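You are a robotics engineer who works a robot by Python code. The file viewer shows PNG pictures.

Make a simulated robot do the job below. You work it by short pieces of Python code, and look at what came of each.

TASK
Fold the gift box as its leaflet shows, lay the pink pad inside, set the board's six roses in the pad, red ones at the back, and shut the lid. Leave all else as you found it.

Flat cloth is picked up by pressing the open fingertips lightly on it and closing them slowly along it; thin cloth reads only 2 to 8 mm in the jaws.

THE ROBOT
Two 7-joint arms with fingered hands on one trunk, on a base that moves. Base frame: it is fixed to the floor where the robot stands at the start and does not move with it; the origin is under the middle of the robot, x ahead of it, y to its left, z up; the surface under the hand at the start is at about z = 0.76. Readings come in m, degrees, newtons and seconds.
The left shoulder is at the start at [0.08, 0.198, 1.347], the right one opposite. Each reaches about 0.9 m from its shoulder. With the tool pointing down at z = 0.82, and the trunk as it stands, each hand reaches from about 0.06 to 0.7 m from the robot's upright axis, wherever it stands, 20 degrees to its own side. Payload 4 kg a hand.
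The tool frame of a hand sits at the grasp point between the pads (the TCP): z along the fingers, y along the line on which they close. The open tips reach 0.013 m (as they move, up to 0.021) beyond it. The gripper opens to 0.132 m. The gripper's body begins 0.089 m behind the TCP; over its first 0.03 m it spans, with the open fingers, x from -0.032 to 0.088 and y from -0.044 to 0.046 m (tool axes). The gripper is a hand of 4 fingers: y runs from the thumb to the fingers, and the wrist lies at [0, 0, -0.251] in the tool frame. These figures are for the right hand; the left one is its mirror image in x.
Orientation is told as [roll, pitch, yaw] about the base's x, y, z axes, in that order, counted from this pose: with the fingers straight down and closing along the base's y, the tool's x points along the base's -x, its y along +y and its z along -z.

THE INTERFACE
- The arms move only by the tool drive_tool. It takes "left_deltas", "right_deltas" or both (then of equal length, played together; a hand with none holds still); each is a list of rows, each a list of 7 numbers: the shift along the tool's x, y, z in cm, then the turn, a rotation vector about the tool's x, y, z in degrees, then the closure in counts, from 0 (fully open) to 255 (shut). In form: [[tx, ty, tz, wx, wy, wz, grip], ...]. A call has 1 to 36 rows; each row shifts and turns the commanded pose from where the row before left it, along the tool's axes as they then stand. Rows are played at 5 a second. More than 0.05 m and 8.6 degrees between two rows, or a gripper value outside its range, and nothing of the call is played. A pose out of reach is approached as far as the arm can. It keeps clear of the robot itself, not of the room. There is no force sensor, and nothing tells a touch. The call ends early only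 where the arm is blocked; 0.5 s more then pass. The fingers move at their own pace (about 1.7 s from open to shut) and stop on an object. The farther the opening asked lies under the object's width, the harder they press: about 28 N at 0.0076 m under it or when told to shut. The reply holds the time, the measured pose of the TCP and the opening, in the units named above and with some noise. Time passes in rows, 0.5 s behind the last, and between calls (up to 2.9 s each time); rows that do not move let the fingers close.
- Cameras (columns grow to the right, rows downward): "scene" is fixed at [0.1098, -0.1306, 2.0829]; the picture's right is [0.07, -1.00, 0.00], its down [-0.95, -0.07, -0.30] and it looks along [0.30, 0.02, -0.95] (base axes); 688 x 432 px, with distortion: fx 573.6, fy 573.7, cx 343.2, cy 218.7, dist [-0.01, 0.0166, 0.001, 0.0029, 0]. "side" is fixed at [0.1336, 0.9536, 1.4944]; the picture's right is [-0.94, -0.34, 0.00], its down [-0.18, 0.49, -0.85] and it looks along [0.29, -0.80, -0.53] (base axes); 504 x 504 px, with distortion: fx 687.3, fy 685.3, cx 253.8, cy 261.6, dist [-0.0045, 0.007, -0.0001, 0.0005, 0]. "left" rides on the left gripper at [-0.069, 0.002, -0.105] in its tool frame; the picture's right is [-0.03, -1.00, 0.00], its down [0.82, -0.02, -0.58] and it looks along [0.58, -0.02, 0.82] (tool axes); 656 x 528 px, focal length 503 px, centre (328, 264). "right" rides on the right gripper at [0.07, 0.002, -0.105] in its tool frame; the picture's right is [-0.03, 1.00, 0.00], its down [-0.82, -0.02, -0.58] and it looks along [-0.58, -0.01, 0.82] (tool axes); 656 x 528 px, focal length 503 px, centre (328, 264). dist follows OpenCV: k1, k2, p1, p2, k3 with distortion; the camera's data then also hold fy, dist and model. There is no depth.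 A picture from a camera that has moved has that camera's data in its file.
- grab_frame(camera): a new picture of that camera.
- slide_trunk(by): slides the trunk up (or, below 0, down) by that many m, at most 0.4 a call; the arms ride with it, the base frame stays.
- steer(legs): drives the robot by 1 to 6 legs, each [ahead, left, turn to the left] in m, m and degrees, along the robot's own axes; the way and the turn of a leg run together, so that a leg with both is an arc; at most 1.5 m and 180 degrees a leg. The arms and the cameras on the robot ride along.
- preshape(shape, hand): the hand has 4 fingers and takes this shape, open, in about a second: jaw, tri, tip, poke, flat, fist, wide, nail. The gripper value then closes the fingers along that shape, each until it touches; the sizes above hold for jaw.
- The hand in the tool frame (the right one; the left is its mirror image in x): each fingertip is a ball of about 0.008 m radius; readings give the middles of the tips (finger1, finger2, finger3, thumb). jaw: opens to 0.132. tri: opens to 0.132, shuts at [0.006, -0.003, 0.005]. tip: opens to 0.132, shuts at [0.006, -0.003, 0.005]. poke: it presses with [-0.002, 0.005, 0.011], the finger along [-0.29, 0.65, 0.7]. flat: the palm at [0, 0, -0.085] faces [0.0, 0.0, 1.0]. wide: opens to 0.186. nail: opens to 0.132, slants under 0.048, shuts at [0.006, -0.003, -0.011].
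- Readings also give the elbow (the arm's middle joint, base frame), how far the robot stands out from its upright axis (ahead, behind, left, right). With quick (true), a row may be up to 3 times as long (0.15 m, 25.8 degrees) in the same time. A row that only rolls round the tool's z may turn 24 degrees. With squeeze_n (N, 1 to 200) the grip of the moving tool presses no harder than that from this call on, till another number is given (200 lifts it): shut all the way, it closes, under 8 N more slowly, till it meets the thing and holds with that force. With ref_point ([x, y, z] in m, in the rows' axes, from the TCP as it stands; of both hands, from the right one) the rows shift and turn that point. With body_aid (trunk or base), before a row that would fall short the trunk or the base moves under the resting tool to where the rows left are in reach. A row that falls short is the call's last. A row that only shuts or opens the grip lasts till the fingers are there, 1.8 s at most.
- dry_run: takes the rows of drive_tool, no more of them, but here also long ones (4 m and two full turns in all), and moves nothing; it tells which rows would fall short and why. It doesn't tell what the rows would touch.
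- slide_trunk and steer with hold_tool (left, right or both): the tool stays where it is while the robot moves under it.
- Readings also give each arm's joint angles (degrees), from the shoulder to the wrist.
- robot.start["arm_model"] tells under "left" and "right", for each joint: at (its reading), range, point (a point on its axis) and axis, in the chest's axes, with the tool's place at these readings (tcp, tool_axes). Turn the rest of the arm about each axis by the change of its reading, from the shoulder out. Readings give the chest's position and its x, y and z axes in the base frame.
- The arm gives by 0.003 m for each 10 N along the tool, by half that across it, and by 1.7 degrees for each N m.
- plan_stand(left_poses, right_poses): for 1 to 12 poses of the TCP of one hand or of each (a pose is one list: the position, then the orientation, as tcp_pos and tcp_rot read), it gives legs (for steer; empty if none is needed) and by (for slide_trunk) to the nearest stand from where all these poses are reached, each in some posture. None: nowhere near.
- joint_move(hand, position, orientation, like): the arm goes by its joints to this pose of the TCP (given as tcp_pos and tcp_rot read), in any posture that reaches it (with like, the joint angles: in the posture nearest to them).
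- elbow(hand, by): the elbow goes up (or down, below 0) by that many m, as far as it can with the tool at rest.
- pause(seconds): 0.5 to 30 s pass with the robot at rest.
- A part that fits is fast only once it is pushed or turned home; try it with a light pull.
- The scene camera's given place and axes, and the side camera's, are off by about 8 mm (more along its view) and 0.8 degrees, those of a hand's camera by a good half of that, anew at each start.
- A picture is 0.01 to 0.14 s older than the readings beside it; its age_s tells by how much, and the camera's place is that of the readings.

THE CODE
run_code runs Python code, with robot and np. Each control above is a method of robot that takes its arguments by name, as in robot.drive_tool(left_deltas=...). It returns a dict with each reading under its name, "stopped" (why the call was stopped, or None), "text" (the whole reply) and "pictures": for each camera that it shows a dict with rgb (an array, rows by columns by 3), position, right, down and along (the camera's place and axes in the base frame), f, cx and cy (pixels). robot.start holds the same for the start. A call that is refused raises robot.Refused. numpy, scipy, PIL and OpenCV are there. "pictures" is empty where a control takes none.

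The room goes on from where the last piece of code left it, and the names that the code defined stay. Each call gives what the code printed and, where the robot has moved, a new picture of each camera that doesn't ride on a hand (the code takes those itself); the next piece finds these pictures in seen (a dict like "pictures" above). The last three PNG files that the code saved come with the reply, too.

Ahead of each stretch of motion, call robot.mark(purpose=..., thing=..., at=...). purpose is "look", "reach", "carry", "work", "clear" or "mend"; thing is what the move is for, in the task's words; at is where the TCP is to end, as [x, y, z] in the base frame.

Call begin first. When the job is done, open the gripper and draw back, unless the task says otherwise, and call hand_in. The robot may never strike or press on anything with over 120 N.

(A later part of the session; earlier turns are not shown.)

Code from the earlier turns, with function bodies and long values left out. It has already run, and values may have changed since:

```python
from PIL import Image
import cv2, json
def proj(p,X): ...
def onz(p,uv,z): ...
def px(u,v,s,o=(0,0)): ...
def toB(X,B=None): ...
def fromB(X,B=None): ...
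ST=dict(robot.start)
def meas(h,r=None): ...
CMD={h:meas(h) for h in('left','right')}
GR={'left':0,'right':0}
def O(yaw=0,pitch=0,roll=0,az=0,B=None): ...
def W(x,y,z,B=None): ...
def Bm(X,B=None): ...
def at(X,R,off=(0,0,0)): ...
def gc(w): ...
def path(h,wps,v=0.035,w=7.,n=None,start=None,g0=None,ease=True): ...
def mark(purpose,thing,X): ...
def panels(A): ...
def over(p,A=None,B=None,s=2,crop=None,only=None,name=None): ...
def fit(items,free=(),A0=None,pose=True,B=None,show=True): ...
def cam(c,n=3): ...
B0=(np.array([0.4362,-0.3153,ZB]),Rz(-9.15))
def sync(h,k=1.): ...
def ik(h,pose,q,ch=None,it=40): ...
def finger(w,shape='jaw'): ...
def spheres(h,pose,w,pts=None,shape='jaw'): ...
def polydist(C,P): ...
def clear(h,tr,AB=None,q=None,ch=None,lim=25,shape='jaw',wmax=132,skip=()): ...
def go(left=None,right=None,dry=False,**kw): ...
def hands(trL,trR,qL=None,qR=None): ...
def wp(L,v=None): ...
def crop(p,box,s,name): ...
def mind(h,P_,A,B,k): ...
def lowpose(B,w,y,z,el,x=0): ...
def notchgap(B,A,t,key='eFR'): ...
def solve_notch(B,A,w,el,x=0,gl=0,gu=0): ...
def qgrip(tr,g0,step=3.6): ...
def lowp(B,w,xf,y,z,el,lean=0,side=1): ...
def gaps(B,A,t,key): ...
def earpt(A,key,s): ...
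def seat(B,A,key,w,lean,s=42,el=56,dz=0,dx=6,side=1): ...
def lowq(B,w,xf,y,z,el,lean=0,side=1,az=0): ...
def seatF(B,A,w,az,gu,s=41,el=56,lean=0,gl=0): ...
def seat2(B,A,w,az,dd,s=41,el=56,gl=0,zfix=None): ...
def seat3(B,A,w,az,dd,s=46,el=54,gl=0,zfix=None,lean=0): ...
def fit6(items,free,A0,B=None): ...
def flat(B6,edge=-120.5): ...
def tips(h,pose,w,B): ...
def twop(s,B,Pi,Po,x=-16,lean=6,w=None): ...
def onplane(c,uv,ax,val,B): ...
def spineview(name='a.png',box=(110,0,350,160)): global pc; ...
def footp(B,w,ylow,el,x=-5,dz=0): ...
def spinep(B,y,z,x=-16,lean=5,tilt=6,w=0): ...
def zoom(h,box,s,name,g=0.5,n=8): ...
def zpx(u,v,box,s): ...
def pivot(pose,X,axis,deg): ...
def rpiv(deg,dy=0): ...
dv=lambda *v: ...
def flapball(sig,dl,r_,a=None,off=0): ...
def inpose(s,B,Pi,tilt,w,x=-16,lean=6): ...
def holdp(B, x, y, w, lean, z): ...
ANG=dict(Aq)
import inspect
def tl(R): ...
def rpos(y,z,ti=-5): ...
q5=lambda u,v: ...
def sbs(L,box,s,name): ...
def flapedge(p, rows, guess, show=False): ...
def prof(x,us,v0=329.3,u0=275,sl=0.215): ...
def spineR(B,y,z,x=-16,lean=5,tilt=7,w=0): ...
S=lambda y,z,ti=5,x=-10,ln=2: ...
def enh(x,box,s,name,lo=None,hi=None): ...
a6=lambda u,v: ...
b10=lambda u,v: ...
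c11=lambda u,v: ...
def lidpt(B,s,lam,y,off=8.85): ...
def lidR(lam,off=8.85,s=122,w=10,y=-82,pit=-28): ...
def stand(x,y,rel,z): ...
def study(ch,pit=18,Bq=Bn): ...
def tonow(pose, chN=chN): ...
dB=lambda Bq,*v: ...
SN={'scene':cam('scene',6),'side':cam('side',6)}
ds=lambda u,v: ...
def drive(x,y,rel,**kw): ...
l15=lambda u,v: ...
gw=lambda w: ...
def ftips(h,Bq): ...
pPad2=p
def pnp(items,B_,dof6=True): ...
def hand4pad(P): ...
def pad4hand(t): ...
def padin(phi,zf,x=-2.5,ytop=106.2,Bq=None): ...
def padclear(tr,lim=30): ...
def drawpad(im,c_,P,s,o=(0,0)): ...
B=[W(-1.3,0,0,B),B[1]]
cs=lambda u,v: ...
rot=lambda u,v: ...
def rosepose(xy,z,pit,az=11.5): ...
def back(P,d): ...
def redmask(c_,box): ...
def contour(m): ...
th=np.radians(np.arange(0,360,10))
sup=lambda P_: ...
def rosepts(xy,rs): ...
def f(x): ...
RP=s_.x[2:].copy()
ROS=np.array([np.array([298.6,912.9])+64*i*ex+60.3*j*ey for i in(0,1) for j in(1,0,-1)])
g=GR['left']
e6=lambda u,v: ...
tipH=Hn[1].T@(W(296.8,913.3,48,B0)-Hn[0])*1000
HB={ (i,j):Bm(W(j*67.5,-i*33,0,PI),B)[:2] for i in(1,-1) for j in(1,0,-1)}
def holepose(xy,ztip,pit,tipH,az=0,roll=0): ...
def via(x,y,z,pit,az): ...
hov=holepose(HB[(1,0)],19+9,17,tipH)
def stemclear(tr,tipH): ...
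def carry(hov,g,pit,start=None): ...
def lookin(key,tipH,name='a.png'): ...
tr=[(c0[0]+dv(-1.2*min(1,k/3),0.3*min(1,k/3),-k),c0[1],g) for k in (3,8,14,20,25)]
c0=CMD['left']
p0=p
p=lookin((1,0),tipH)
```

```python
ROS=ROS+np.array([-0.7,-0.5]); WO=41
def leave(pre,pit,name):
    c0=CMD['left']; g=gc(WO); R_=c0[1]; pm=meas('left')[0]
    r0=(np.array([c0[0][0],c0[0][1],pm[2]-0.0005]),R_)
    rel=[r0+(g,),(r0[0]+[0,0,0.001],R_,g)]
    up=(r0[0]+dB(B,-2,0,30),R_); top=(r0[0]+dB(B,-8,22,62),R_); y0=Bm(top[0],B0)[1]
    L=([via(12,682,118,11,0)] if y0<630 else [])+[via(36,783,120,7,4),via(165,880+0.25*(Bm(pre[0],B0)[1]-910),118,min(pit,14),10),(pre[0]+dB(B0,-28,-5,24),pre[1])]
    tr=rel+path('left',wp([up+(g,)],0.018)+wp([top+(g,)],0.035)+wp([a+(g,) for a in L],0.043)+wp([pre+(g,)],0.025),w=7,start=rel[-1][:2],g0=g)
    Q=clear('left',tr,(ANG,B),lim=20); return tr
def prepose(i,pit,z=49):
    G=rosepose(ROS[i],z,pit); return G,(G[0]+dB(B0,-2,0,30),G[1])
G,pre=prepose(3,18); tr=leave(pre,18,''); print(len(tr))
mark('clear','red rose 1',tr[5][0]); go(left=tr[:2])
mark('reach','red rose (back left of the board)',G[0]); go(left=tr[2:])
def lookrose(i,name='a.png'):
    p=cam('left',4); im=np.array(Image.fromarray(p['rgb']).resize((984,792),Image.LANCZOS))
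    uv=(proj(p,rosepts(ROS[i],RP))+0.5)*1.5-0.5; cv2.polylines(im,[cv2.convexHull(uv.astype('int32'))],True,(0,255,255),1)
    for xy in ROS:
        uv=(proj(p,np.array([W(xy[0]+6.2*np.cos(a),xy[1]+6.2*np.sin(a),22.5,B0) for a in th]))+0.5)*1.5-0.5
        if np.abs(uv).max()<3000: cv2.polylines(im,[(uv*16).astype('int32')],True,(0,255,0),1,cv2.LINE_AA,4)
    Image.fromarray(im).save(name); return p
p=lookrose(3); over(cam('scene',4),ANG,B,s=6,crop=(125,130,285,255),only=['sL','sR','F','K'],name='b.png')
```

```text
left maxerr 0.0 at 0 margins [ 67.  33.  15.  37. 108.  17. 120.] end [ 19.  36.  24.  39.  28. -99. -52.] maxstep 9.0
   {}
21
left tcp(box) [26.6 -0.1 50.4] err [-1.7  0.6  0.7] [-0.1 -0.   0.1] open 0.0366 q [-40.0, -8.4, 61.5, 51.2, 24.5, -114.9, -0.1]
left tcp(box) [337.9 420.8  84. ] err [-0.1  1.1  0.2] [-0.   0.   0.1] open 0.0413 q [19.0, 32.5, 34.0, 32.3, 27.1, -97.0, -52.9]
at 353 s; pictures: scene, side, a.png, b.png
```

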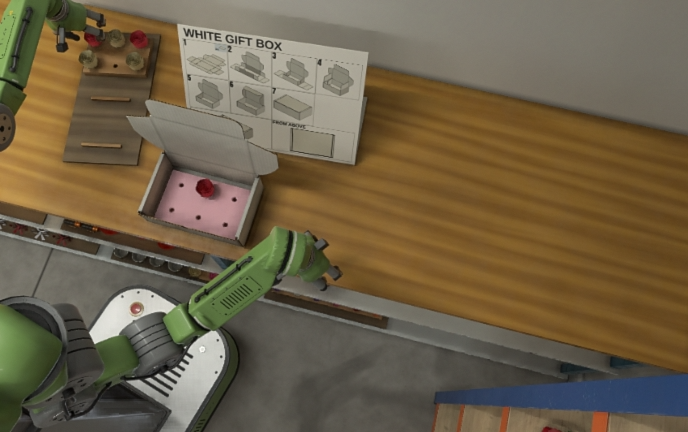

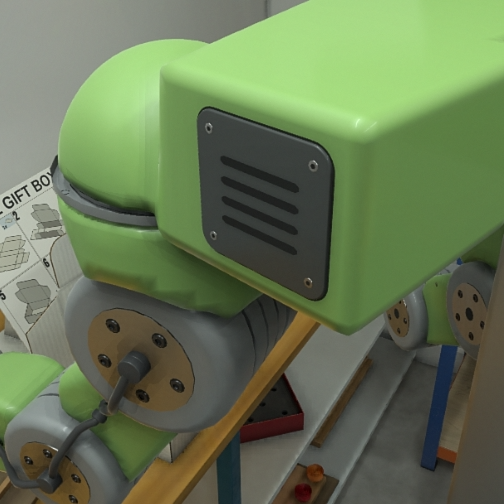

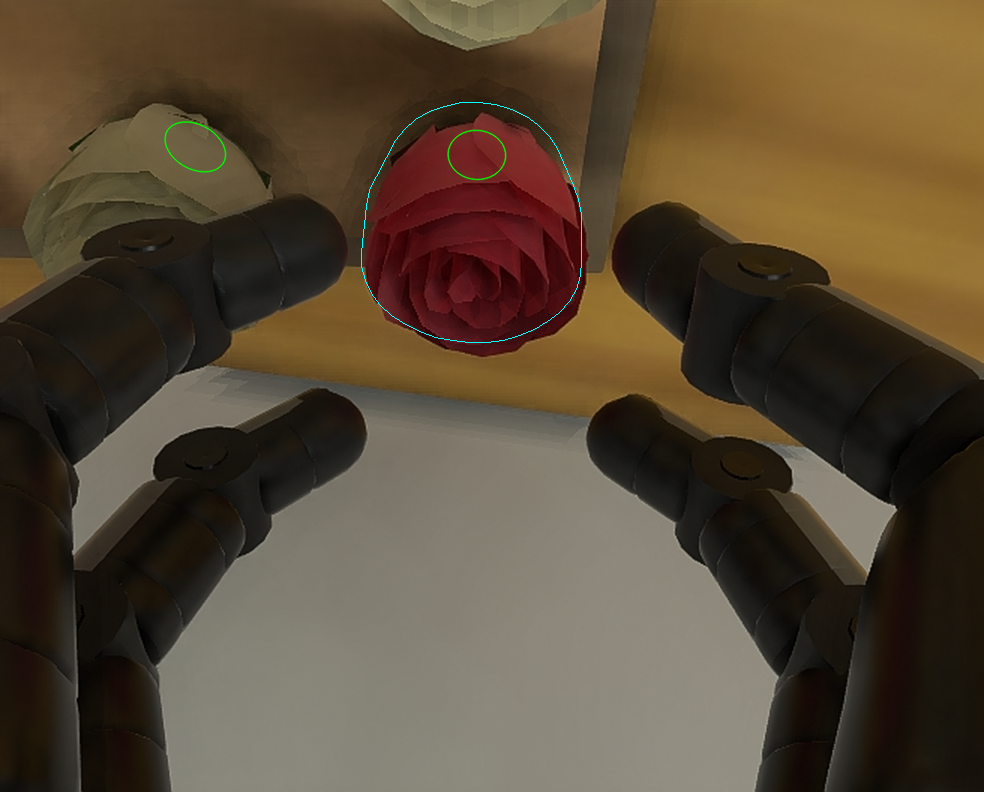

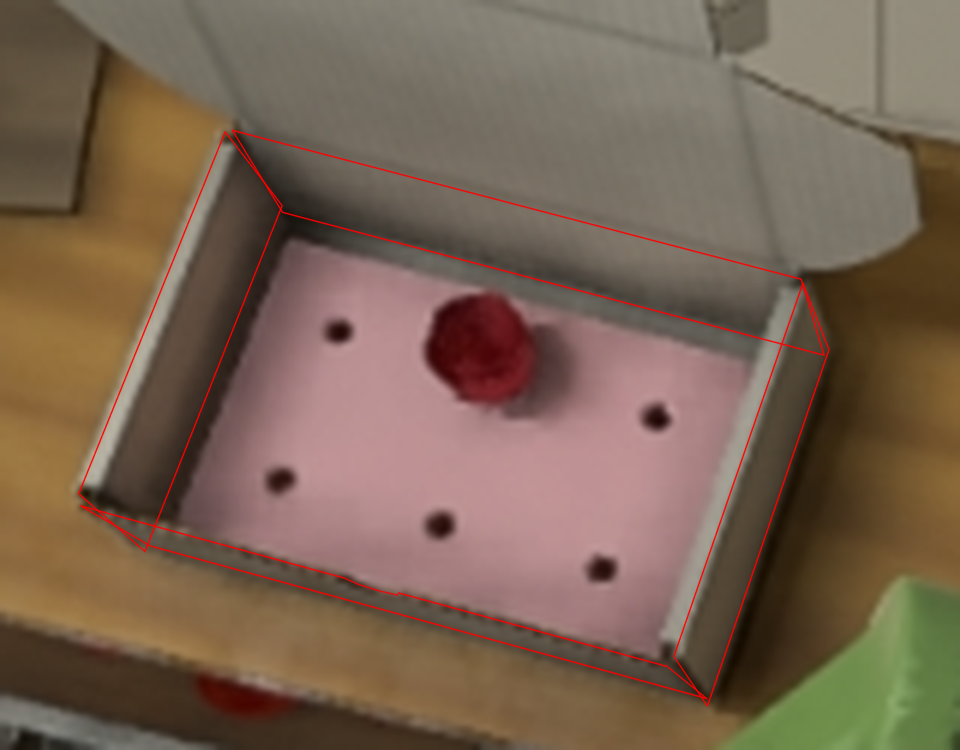

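```python
def holes_scene(show=True):
    sc_=cam('scene',6); im=sc_['rgb'].astype(float).mean(2); out={}
    for k,xy in HB.items():
        uv=proj(sc_,W(xy[0],xy[1],18,B)); u0,v0=np.round(uv).astype(int); pt=im[v0-4:v0+5,u0-4:u0+5]; bg=np.median(np.r_[pt[0],pt[-1],pt[:,0],pt[:,-1]]); w_=np.clip(bg*0.8-pt,0,None)
        col=sc_['rgb'][v0-4,u0-4].astype(float)
        if w_.sum()>60 and bg>90 and w_[[0,-1]].sum()+w_[:,[0,-1]].sum()<0.1*w_.sum():
            yy,xx=np.mgrid[-4:5,-4:5]; out[k]=onplane(sc_,(u0+(w_*xx).sum()/w_.sum(),v0+(w_*yy).sum()/w_.sum()),2,18,B)[:2]
    if show: print({k:(v-HB[k]).round(1).tolist() for k,v in out.items()})
    return out
holes_scene()
def pick(G,d=(0,0),nm=''):
    sync('left'); G=(G[0]+dB(B0,d[0],d[1],0),G[1]); g=gc(WO)
    go(left=path('left',wp([G+(g,)],0.011)))
    go(left=[CMD['left']+(gc(16),)],squeeze_n=8); print(ST['left_fingertips']); Hg=meas('left'); c0=CMD['left']; g=GR['left']
    return Hg
def lift(nm,key):
    c0=CMD['left']; g=GR['left']; mark('carry',nm,W(*HB[key],50,B))
    go(left=[(c0[0]+[0,0,dz/1000],c0[1],g) for dz in (5,14,28,44)])
    p=cam('left',5); crop(p,(0,0,656,528),1.5,'a.png'); enh(p,(250,40,390,200),6,'b.png'); return p
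Hg=pick(G,(2,0.5)); p=lift('red rose 2',(1,-1))
```

```text
{(1, 1): [-1.6, 2.8], (1, -1): [-1.6, 1.3], (-1, 1): [-1.7, 2.9], (-1, 0): [-1.9, 1.8], (-1, -1): [-1.6, 1.1]}
left tcp(box) [342.4 421.1  57.5] err [0.5 0.7 3.7] [-0.2 -0.3  0.1] open 0.0412 q [19.0, 35.2, 28.7, 30.3, 24.7, -90.7, -55.2]
left tcp(box) [342.1 419.9  55.7] err [ 0.2 -0.5  1.9] [-0.2 -0.1 -0. ] open 0.0298 q [19.0, 35.1, 28.6, 30.3, 24.6, -90.6, -55.2]
[[-0.0177, 0.0197, 0.0033], [0.0173, 0.0208, 0.005], [0.0185, -0.0207, 0.0043], [-0.0193, -0.0217, 0.0054]]
left tcp(box) [341.4 419.2  97.2] err [-0.5 -1.1 -0.6] [ 0.  -0.1 -0. ] open 0.0287 q [18.9, 33.8, 34.8, 31.2, 27.6, -98.3, -52.3]
at 356 s; pictures: scene, side, a.png, b.png
```

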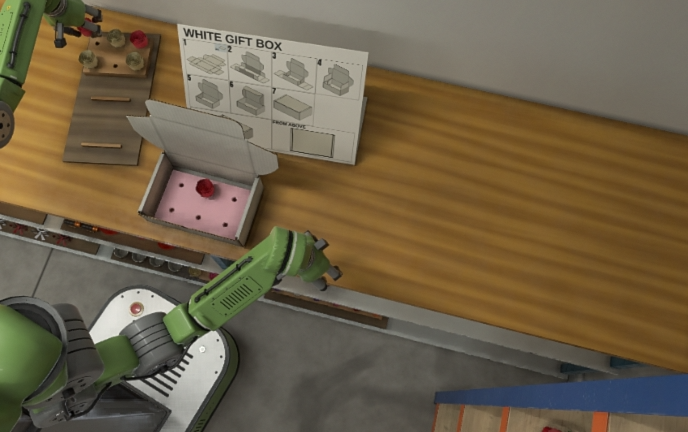

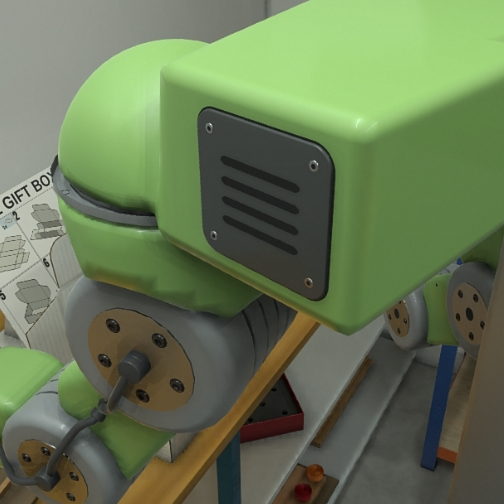

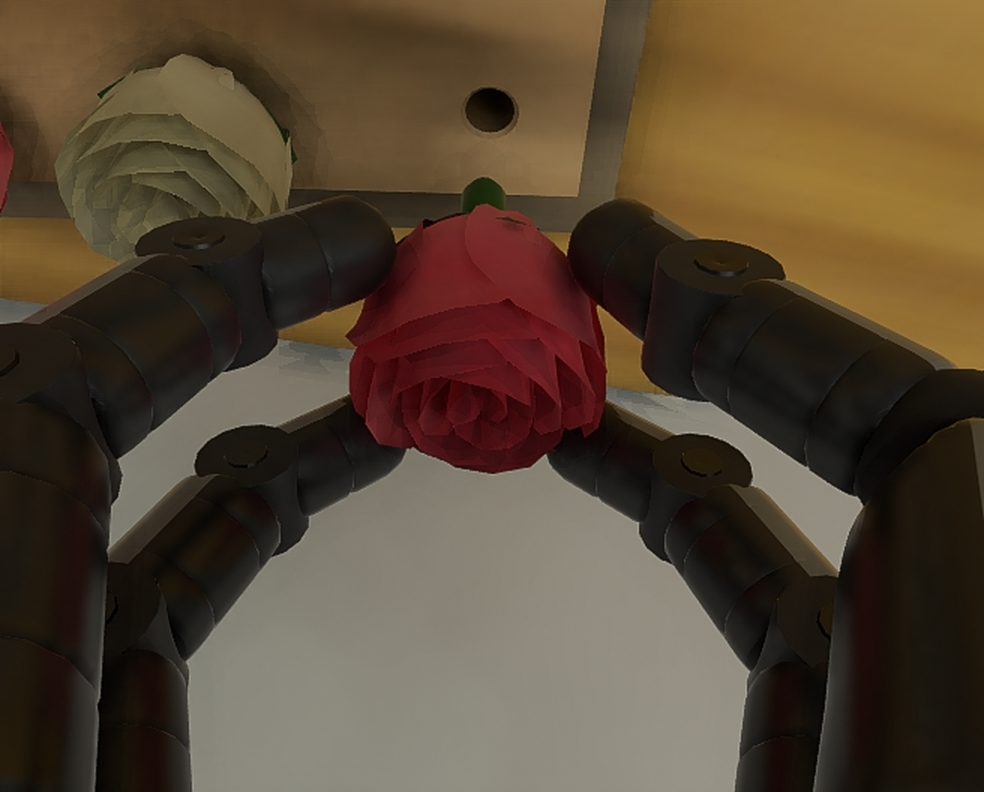

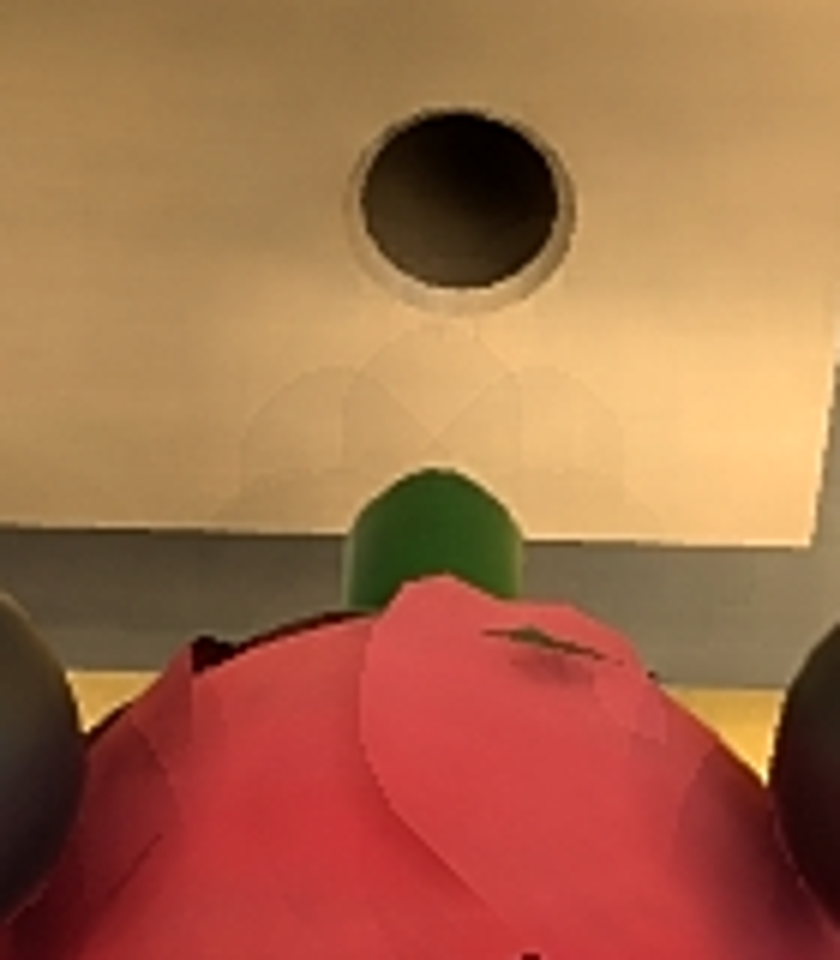

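```python
def stemtip(p,drop=43.3):
    im=p['rgb'].astype(float); m=((im[...,1]>1.25*im[...,0]+1)&(im[...,1]>1.3*im[...,2])); M=np.zeros_like(m); M[95:150,295:355]=True; m=(m&M).astype('uint8')
    n,lab,st,_=cv2.connectedComponentsWithStats(m); k=1+st[1:,4].argmax(); ys,xs=np.nonzero(lab==k); v=ys.min(); u=xs[(ys>=v+5)&(ys<=v+12)].mean()
    Hn=meas('left'); cage=Hn[0]+Hn[1]@[0,0,.005]; X=onz(p,np.array([u,v-0.5]),cage[2]-drop/1000); d_=X-p['position']; d_[2]=0; X=X+0.0022*d_/np.linalg.norm(d_)
    print('stem px',round(u,1),v,'rel cage',((X-cage)@B0[1]*1000).round(1)); return Hn[1].T@(X-Hn[0])*1000
for k in HB: HB[k]=HB[k]+np.array([-1.2,0.5])
tipH=stemtip(p); key=(1,-1); g=GR['left']; sync('left')
hov=holepose(HB[key],19+10,18,tipH); tr=carry(hov,g,18)
clear('left',tr,(ANG,B),lim=25,wmax=30/(1-g/255)); stemclear(tr,tipH); print(len(tr),hands(tr,[CMD['right']+(GR['right'],)]))
go(left=tr); p=lookin(key,tipH); enh(p,(250,30,390,170),7,'b.png'); tipH=stemtip(p)
```

```text
stem px 322.3 120 rel cage [  0.    0.3 -43.3]
left maxerr 0.0 at 1 margins [ 62.  32.  12.  32. 104.  12. 122.] end [ -45.   10.   47.   50.   25. -120.    7.] maxstep 10.0
   {'bR/tip': (17, 19), 'bR/fing': (19, 19), 'eKR/tip': (20, 19), 'dL/fing': (21, 8), 'sR/tip': (21, 19), 'sR/fing': (23, 19)}
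  stem {'F': 91, 'K': 51, 'lid': 58, 'sL': 22, 'bL': 22, 'dL': 76, 'bR': 47}
20 (99, 19, 'wrist', 'fore')
left tcp(box) [ 23.6 -66.7  77.6] err [-0.9  0.9  0.5] [-0.2  0.2  0.1] open 0.0289 q [-45.2, 4.0, 63.7, 34.2, 21.5, -112.4, 4.2]
tip [ 25.  -66.6  29.5] hole [ 26.1 -67.4]
Traceback (most recent call last):
  File "code276", line 10, in <module>
    go(left=tr); p=lookin(key,tipH); enh(p,(250,30,390,170),7,'b.png'); tipH=stemtip(p)
                                                                             ~~~~~~~^^^
  File "code276", line 3, in stemtip
    n,lab,st,_=cv2.connectedComponentsWithStats(m); k=1+st[1:,4].argmax(); ys,xs=np.nonzero(lab==k); v=ys.min(); u=xs[(ys>=v+5)&(ys<=v+12)].mean()
                                                        ~~~~~~~~~~~~~~~^^
ValueError: attempt to get argmax of an empty sequence
at 361 s; pictures: scene, side, a.png, b.png
```

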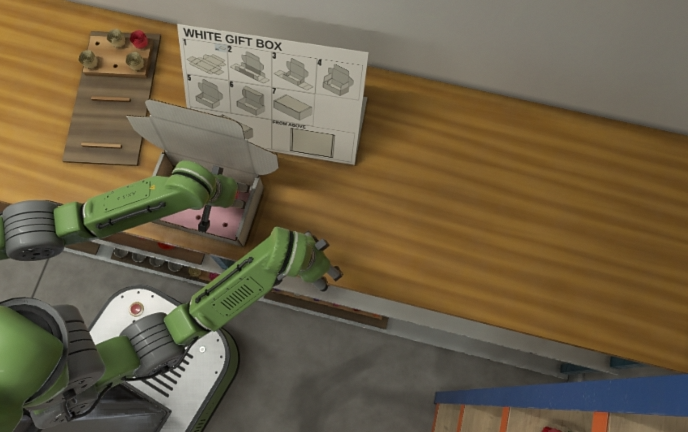

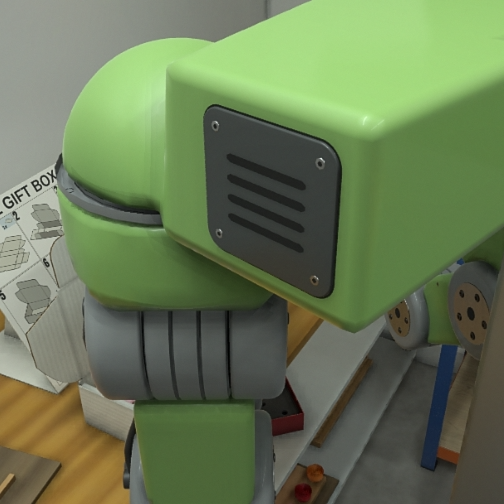

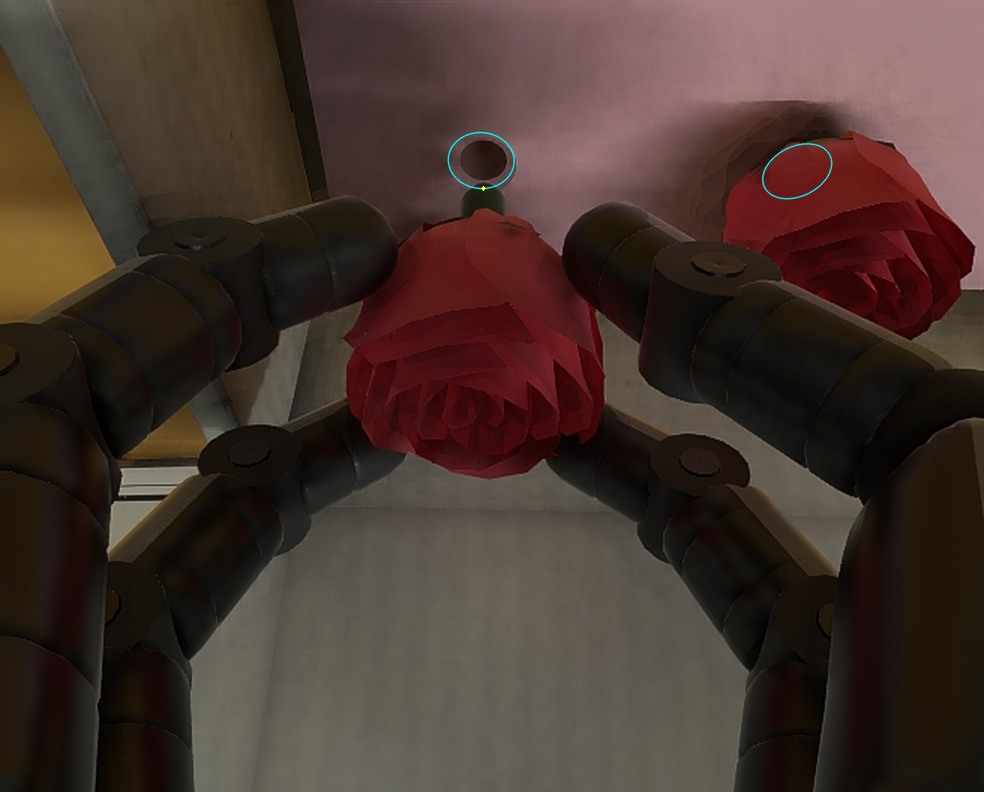

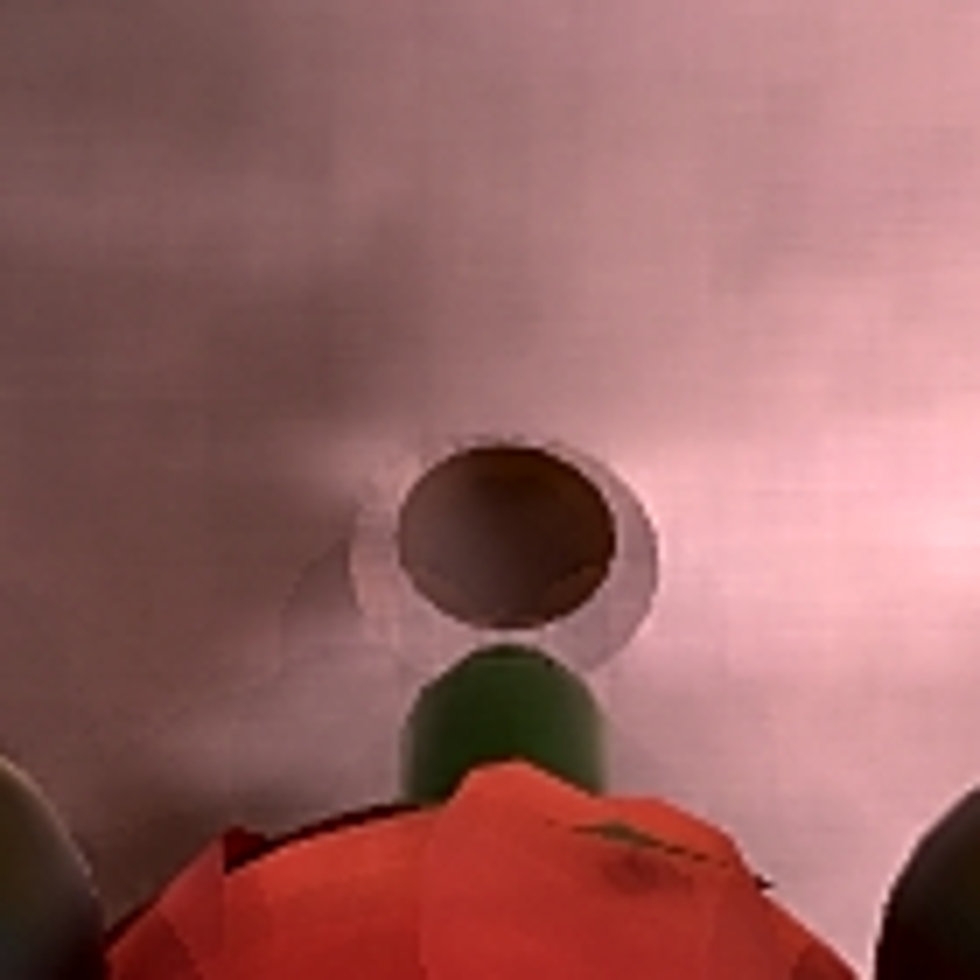

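```python
e7=lambda u,v:px(u,v,7,(250,30))
def aim(p,tip_uv,hole_uv,drop=42.8):
    Hn=meas('left'); cage=Hn[0]+Hn[1]@[0,0,.005]; X=onz(p,e7(*tip_uv),cage[2]-drop/1000); d_=X-p['position']; d_[2]=0; X=Bm(X+0.0022*d_/np.linalg.norm(d_),B)
    Hh=onplane(p,e7(*hole_uv),2,17,B); print('tip',X,'hole',Hh.round(1)); return Hh[:2]-X[:2],X[2]
def setin(nm,d,z,bias=(1.2,0),push=(0,0)):
    sync('left'); c0=CMD['left']; g=GR['left']; d=np.array(d)+bias; push=np.array(push,float)
    L=[(d*0.8,z-3),(d,z-8.5),(d,13),(d+0.5*push,8),(d+push,4),(d+push+[0.4,0],1),(d+push+[1,0.4],-2)]
    go(left=[(c0[0]+dv(a[0],a[1],zz-z),c0[1],g) for a,zz in L]); print(ST['left_fingertips'],'cage z',Bm(meas('left')[0]+meas('left')[1]@[0,0,.005],B))
    p=cam('left',3); crop(p,(0,0,656,528),1.5,'a.png'); return p
d_,z_=aim(p,(508,645),(507,537)); p=setin('red rose 2',d_,z_)
```

```text
tip [ 25.4 -66.7  30. ] hole [ 27.2 -66.9  17. ]
left tcp(box) [ 27.2 -66.7  48.2] err [-0.4 -0.2  2.6] [-0.5 -0.   0.1] open 0.0289 q [-44.7, 5.2, 59.1, 33.6, 18.8, -106.7, 2.0]
[[-0.0182, 0.0204, 0.0055], [0.0189, 0.0197, 0.0033], [0.0185, -0.0207, 0.0043], [-0.0189, -0.0196, 0.0034]] cage z [ 28.7 -66.7  43.4]
at 363 s; pictures: scene, side, a.png
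```

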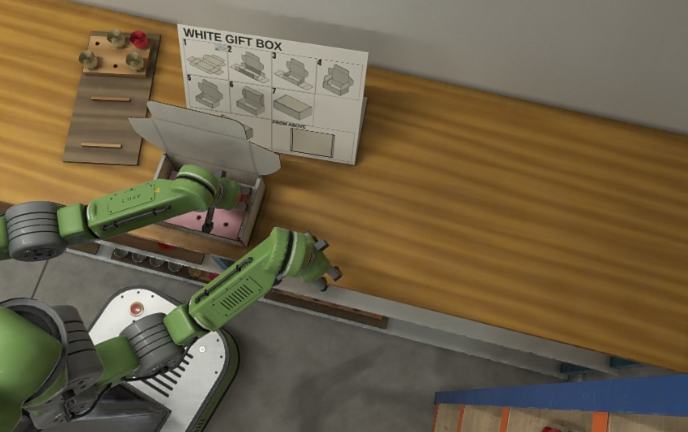

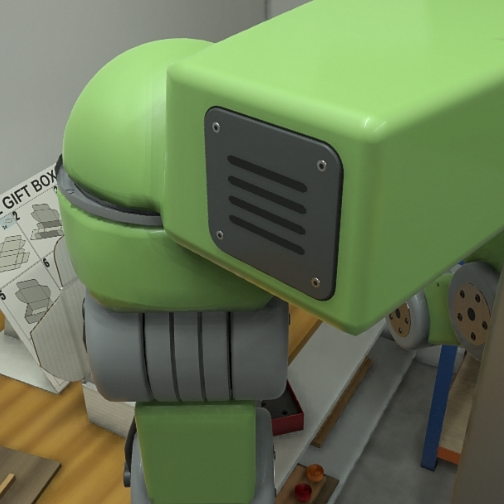

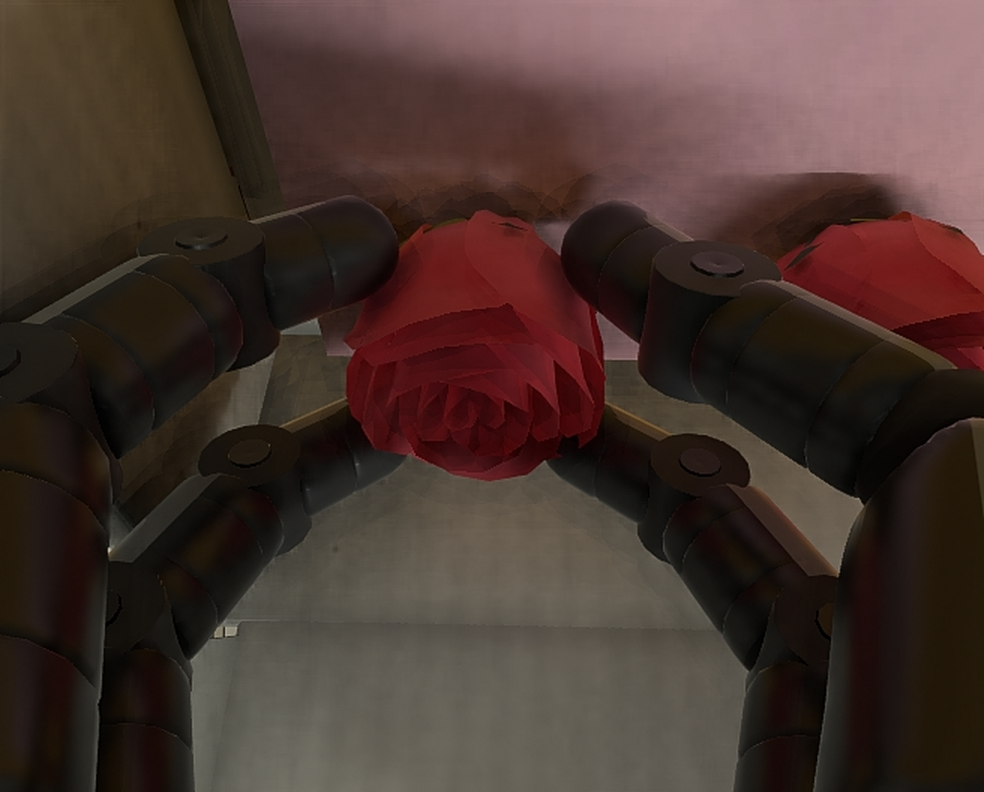

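```python
print([onplane(p,l15(*uv),2,19,B).round(1) for uv in [(229,2),(281,195),(327,354)]],[onplane(p,l15(*uv),2,0,B).round(1) for uv in [(178,10),(243,205),(272,335)]])
sc3=cam('scene',6); over(sc3,ANG,B,s=5,crop=(110,90,310,260),name='b.png')
print(ftips('left',B))
c_=meas('left'); C,r_,N=spheres('left',c_,29); Cb=toB(C,B)*1000; m=(N!='body')&(N!='wrist')&(N!='cam')&(Cb[:,1]<-67); print(np.c_[Cb[m],r_[m]].round(0)[:12])
```

```text
[array([ -16.4, -102.5,   19. ]), array([  16.8, -101.9,   19. ]), array([  60.1, -100.5,   19. ])] [array([  -5.4, -118.1,    0. ]), array([  35. , -117.1,    0. ]), array([  76.2, -119.7,   -0. ])]
[[ 11.6 -87.2  37.5]
 [ 46.2 -86.3  51.1]
 [ 46.  -45.9  49.7]
 [ 10.2 -47.2  39. ]]
[[  17.  -99.  140.    0.]
 [  20. -102.  129.    0.]
 [  23. -106.  119.    0.]
 [  27. -109.  108.    0.]
 [  30. -113.   98.    0.]
 [  32. -107.   91.    0.]
 [  34. -101.   85.    0.]
 [  36.  -95.   78.    0.]
 [  38.  -89.   72.    0.]
 [  41.  -89.   64.    0.]
 [  43.  -89.   57.    0.]
 [  46.  -89.   49.    0.]]
at 363 s; pictures: b.png
```

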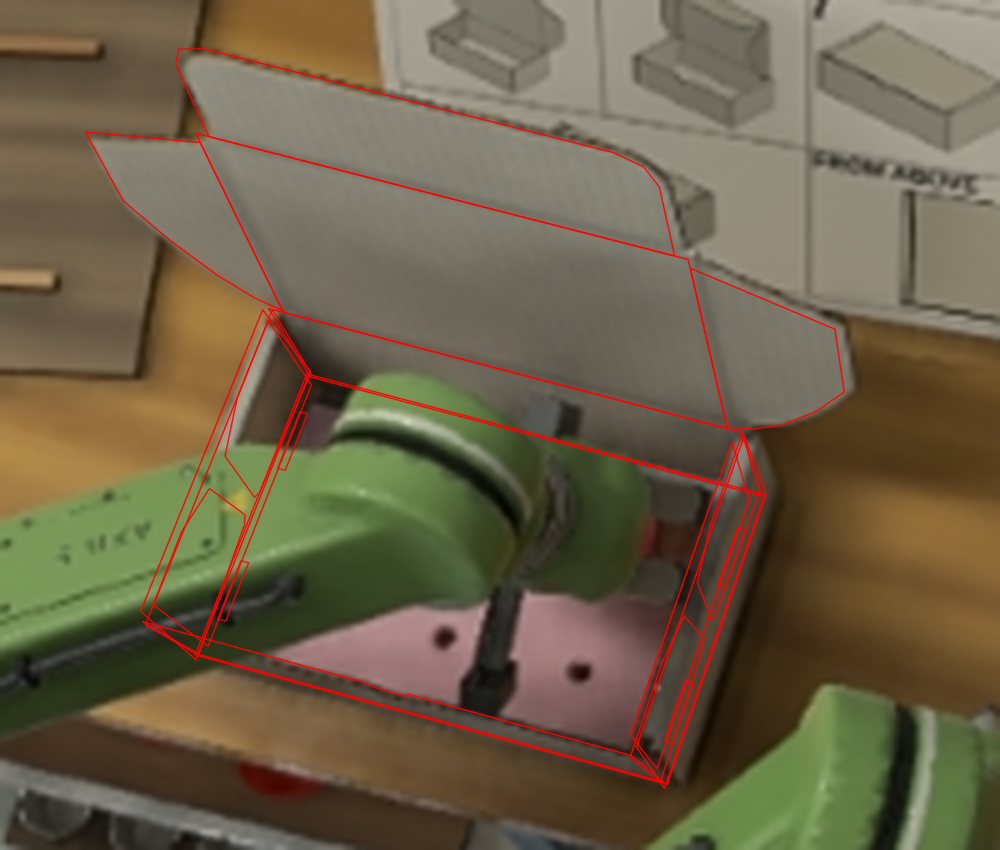

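```python
cs=lambda u,v:(sc3,px(u,v,5,(110,90)))
it=[cs(756,437)+('sR',2),cs(778,487)+('sR',1),cs(684,780)+('sR',0),cs(655,747)+('sR',3),cs(276,322)+('sL',2),cs(98,140)+('dL',5),cs(846,325)+('dR',5),cs(210,137)+('lid',2),cs(696,258)+('lid',3),cs(400,103)+('tuck',(4,5)),cs(550,733)+('F',(7,8))]
Bold=B; B,_=fit(it,[],ANG,B=B); BX=B
HB={k:Bm(W(*v,19,Bold),B)[:2]+[1.5,0] for k,v in HB.items()}; print(HB)
def rosepose(xy,z,pit,az=11.5,roll=0): return at(W(xy[0],xy[1],z,B0),O(yaw=180,pitch=-pit,az=az,roll=roll,B=B0),(0,0,5))
def seat(xy,pit,roll,zc=45): return at(W(xy[0],xy[1],zc,B),O(yaw=180,pitch=-pit,roll=roll,B=B),(0,0,5))
q=ST['left_joint angles']
for xy,pit,roll in [((28,-67),18,0),((28,74),21,10),((28,74),21,14),((-38,68),12,10),((-38,-68),12,-10),((-38,-68),12,-13),((-38,0),15,0)]:
    print(xy,pit,roll); clear('left',[seat(xy,pit,roll)+(gc(29),),seat(xy,pit,roll)+(gc(40),)],(ANG,B),lim=12,skip=('eFL','eFR','eKL','eKR','sL','sR'))
for pit,roll in [(21,12),(22,14)]: print(ik('left',rosepose(ROS[5]+[2,.5],50,pit,roll=roll),[7,42,25,24,18,-86,-45],it=80)[:2])
```

```text
pose [0.5248 0.2413 0.7624] -9.3 in B0 [ -1.1 563.6   0. ] {} res [0.5 0.6 1.7 0.1 1.4 0.7 0.6 0.9 1.2 0.9 0.6]
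{(1, 1): array([29.5, 74.4]), (1, 0): array([28. ,  6.9]), (1, -1): array([ 26.5, -60.6]), (-1, 1): array([-36.5,  75.8]), (-1, 0): array([-37.9,   8.3]), (-1, -1): array([-39.5, -59.1])}
(28, -67) 18 0
left maxerr 0.0 at 0 margins [ 62.  75.  38.  29. 146.  57. 169.] end [ -45.    9.   57.   31.   18. -107.    3.] maxstep 0.0
   {'bR/fing': (0, 1), 'bR/tip': (11, 1)}
(28, 74) 21 10
left maxerr 0.1 at 0 margins [ 67.  47.  22.  44. 148.  47. 171.] end [ -40.  -19.   73.   46.   16. -117.   -1.] maxstep 0.0
   {'bL/fing': (3, 1), 'bL/tip': (5, 1)}
(28, 74) 21 14
left maxerr 0.0 at 0 margins [ 66.  51.  23.  41. 148.  44. 171.] end [ -41.  -15.   72.   43.   16. -120.    1.] maxstep 0.0
   {'bL/tip': (5, 1), 'bL/fing': (6, 1)}
(-38, 68) 12 10
left maxerr 0.0 at 0 margins [ 63.  43.  15.  41. 134.  37. 162.] end [ -44.  -23.   80.   43.   30. -127.   10.] maxstep 0.0
   {'F/fing': (8, 1), 'bL/fing': (11, 1), 'bL/tip': (12, 1)}
(-38, -68) 12 -10
left maxerr 0.0 at 0 margins [ 60.  57.  27.  40. 137.  59. 166.] end [ -47.   -9.   68.   42.   27. -105.    6.] maxstep 0.0
   {'F/fing': (8, 1), 'bR/fing': (9, 1), 'bR/tip': (11, 1)}
(-38, -68) 12 -13
left maxerr 0.0 at 0 margins [ 61.  54.  27.  43. 137.  62. 168.] end [ -46.  -12.   68.   45.   27. -102.    4.] maxstep 0.0
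   {'F/fing': (6, 0), 'bR/tip': (11, 1)}
(-38, 0) 15 0
left maxerr 0.0 at 0 margins [ 60.  48.  21.  43. 139.  49. 164.] end [ -47.  -18.   74.   45.   25. -115.    8.] maxstep 0.0
   {'F/fing': (9, 1)}
(array([  2.64366695,  60.77105538,   3.3871589 ,  16.8269025 ,
         2.04365236, -79.41909866, -39.95139646]), np.float64(0.00022995136964683112))
(array([  1.81876319,  61.26505448,   2.31008365,  16.81960683,
        -0.64304574, -79.10434935, -38.84423216]), np.float64(0.0002475853160683675))
at 363 s; pictures: none, as the robot has not moved
```

```python
Hn=meas('left'); HF=[Hn[0],Hn[1]]
for uv,x in [((198,242),-27),((719,266),-27),((250,453),9),((700,461),9),((3,358),-28),((108,605),8),((832,617),8)]: print(uv,[onplane(p,l15(*uv),0,x+d_,HF).round(1) for d_ in (0,2)])
for uv in [(138,245),(262,240),(199,452),(301,455)]: print(onplane(p,l15(*uv),0,-27 if uv[1]<300 else 9,HF).round(1),end=' ')
print(finger(24),ST['left_fingertips'])
crop(pPad2,(0,0,656,528),1.2,'a.png'); crop(SN['side'],(195,220,275,360),7,'b.png')
```

```text
(198, 242) [array([-27. ,  35.6, -13.2]), array([-25. ,  37.5,  -8.8])]
(719, 266) [array([-27. , -30.3, -16.7]), array([-25. , -31.8, -12.5])]
(250, 453) [array([  9. ,  35.2, -11.9]), array([11. , 36.1, -9.5])]
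(700, 461) [array([  9. , -35.7, -11.6]), array([ 11. , -36.6,  -9.2])]
(3, 358) [array([-28. ,  44.4, -42.8]), array([-26. ,  46.7, -39.7])]
(108, 605) [array([  8. ,  44.2, -42.6]), array([ 10. ,  45.4, -41. ])]
(832, 617) [array([  8. , -45.2, -42.4]), array([ 10. , -46.3, -40.7])]
[-27.   42.7 -14.6] [-27.   27.7 -12.1] [  9.   43.1 -11.9] [  9.   27.1 -12.1] [[ 33.         -90.        ]
 [ 44.4293588  -45.44251177]
 [ 20.         -19.        ]
 [ 20.           5.        ]] [[-0.0182, 0.0204, 0.0055], [0.0189, 0.0197, 0.0033], [0.0185, -0.0207, 0.0043], [-0.0189, -0.0196, 0.0034]]
at 363 s; pictures: a.png, b.png
```

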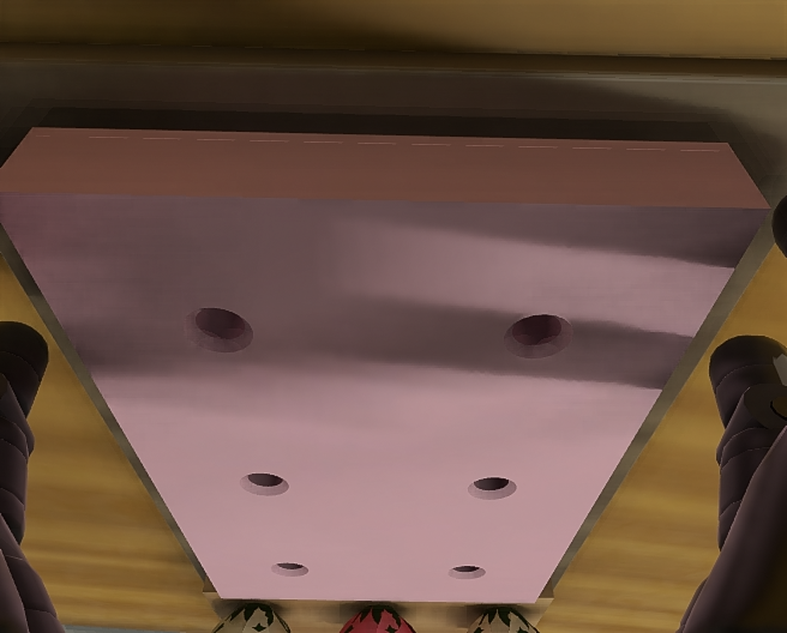

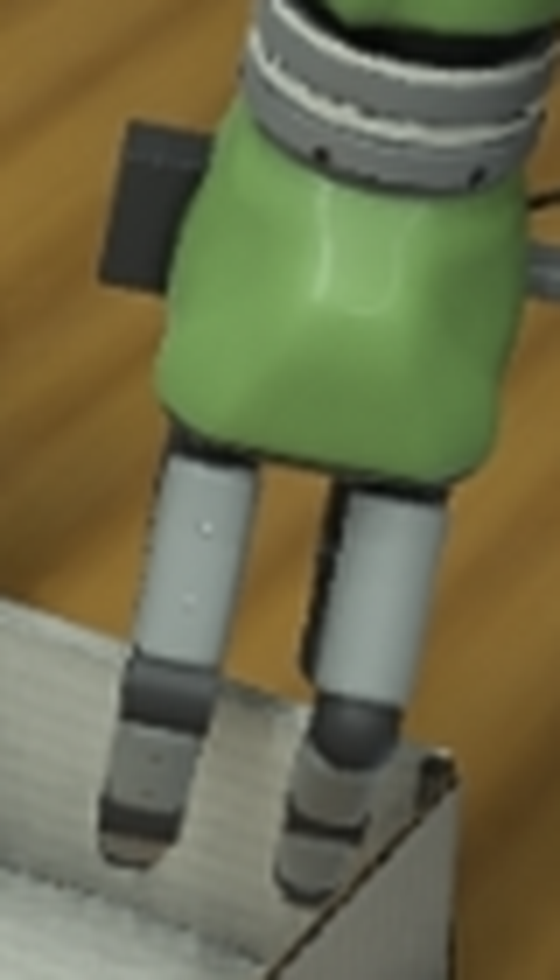

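```python
def finger(w,shape='jaw'):
    tip=np.array([w/2+8,5.]); dy=np.interp(w,[0,10,24,41,54,126,132],[23,28,35.4,42,46.5,72,74.5]); dip=np.array([dy,5-np.sqrt(22.5**2-(dy-tip[0])**2)]); base=np.array([33,-90.])
    d=dip-base; L=min(np.linalg.norm(d),80.9); a=(49**2-32**2+L*L)/(2*L); hh=np.sqrt(max(0,49**2-a*a)); e=d/np.linalg.norm(d)
    pip=base+a*e+hh*np.array([e[1],-e[0]])
    return np.array([base,pip,dip,tip])
print(finger(24).round(1),finger(10).round(1),finger(54).round(1))
src=inspect.getsource(spheres).replace('rad=[10,9.5,9.5,9.5,11,9,9,9,10,8.5,8,8]','rad=[10,9.5,9.5,9.5,10.5,9,9,9,8.5,8,8,8]'); exec(src)
for xy,pit,roll,az,zc in [((26.5,-60.6),18,0,0,43.4),((28,74),21,12,0,46),((28,74),21,18,0,46),((28,68),21,15,0,46),((-36,68),12,12,0,46),((-36,68),12,16,0,46),((-36,-68),10,-16,0,46),((-38,0),15,0,0,46),((28,74),21,0,55,46),((28,74),21,0,-55,46)]:
    S_=at(W(xy[0],xy[1],zc,B),O(yaw=180,pitch=-pit,roll=roll,az=az,B=B),(0,0,5)); o=[]
    for w_ in (24,38):
        C,r_,N=spheres('left',S_,w_); o.append({k:round(((polydist(C,fromB(P_/1000,B))-r_)*1000).min()-0.85) for k,P_ in panels(ANG).items() if k in('bL','bR','F','K','lid') and ((polydist(C,fromB(P_/1000,B))-r_)*1000).min()<14})
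    print(xy,pit,roll,az,o)
```

```text
[[ 33.  -90. ]
 [ 44.  -42.2]
 [ 35.4 -11.4]
 [ 20.    5. ]] [[ 33.  -90. ]
 [ 39.9 -41.5]
 [ 28.  -11.8]
 [ 13.    5. ]] [[ 33.  -90. ]
 [ 53.6 -45.5]
 [ 46.5 -14.3]
 [ 35.    5. ]]
(26.5, -60.6) 18 0 0 [{'bR': 3}, {'bR': -1}]
(28, 74) 21 12 0 [{'bL': -1}, {'bL': -6}]
(28, 74) 21 18 0 [{'bL': 2}, {'bL': -3}]
(28, 68) 21 15 0 [{'bL': 7}, {'bL': 2}]
(-36, 68) 12 12 0 [{'F': 8, 'bL': 6}, {'F': 8, 'bL': 2}]
(-36, 68) 12 16 0 [{'F': 8, 'bL': 8}, {'F': 7, 'bL': 4}]
(-36, -68) 10 -16 0 [{'F': 9, 'bR': 7}, {'F': 9, 'bR': 3}]
(-38, 0) 15 0 0 [{'F': 8}, {'F': 8}]
(28, 74) 21 0 55 [{'K': 6, 'lid': 6, 'bL': 4}, {'K': 2, 'lid': 2, 'bL': 1}]
(28, 74) 21 0 -55 [{'K': 6, 'lid': 6, 'bL': -10}, {'K': 2, 'lid': 2, 'bL': -9}]
at 363 s; pictures: none, as the robot has not moved
```

```python
def leave(pre,pit,sh=(0,0),wr=34):
    c0=CMD['left']; g=gc(wr); g2=gc(WO); R_=c0[1]; pm=meas('left')[0]
    r0=(np.array([c0[0][0],c0[0][1],pm[2]-0.0005])+dv(sh[0],sh[1],0),R_)
    rel=[r0+(g,),(r0[0]+[0,0,0.001],R_,g)]
    up=(r0[0]+dB(B,-1,0,30),R_); y_=Bm(r0[0],B)[1]; top=(r0[0]+dB(B,-8 if Bm(r0[0],B)[0]>0 else 4,22 if y_<40 else 6,64),R_); y0=Bm(top[0],B0)[1]
    L=([via(12,682,122,11,0)] if y0<625 else [])+[via(34,785,122,7,4),via(165,880+0.25*(Bm(pre[0],B0)[1]-910),118,min(pit,14),10),(pre[0]+dB(B0,-28,-5,24),pre[1])]
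    tr=rel+qgrip(path('left',wp([up+(g,)],0.018)+wp([top+(g,)],0.035)+wp([a+(g2,) for a in L],0.043)+wp([pre+(g2,)],0.025),w=7,start=rel[-1][:2],g0=g),g,6.9)
    Q=clear('left',tr,(ANG,B),lim=15,skip=('eFL','eFR','eKL','eKR','sL','sR')); return tr
def prepose(i,pit,z=49,roll=0):
    G=rosepose(ROS[i],z,pit,roll=roll); return G,(G[0]+dB(B0,-2,0,30),G[1])
ROS[3:]+=np.array([1.0,0.3])
G,pre=prepose(4,16,z=48); tr=leave(pre,16,(0,1.2)); print(len(tr))
mark('clear','red rose 2',tr[5][0]); go(left=tr[:2])
mark('reach','cream rose (back middle of the board)',G[0]); go(left=tr[2:])
p=lookrose(4); sc3=cam('scene',6); over(sc3,ANG,B,s=5,crop=(110,90,310,260),name='b.png'); holes_scene()
```

```text
left maxerr 0.0 at 2 margins [ 62.  32.  15.  31. 107.  16. 125.] end [ 13.  45.  19.  33.  26. -97. -47.] maxstep 11.0
   {'bR/fing': (3, 0), 'bR/tip': (14, 2)}
22
left tcp(box) [ 27.9 -57.4  49.1] err [1.4 1.1 0.4] [-0.3  0.2  0.1] open 0.0336 q [-44.6, 4.8, 59.5, 33.7, 19.0, -107.1, 2.0]
left tcp(box) [359.5 362.3  82.4] err [ 1.3 -0.3 -0.4] [-0.   0.1 -0.2] open 0.041 q [13.2, 41.1, 31.4, 21.1, 24.1, -93.1, -48.6]
{(1, -1): [0.8, 3.3], (-1, 1): [-3.1, 2.5], (-1, 0): [-1.6, 1.7], (-1, -1): [1.3, 1.2]}
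at 369 s; pictures: scene, side, a.png, b.png
```

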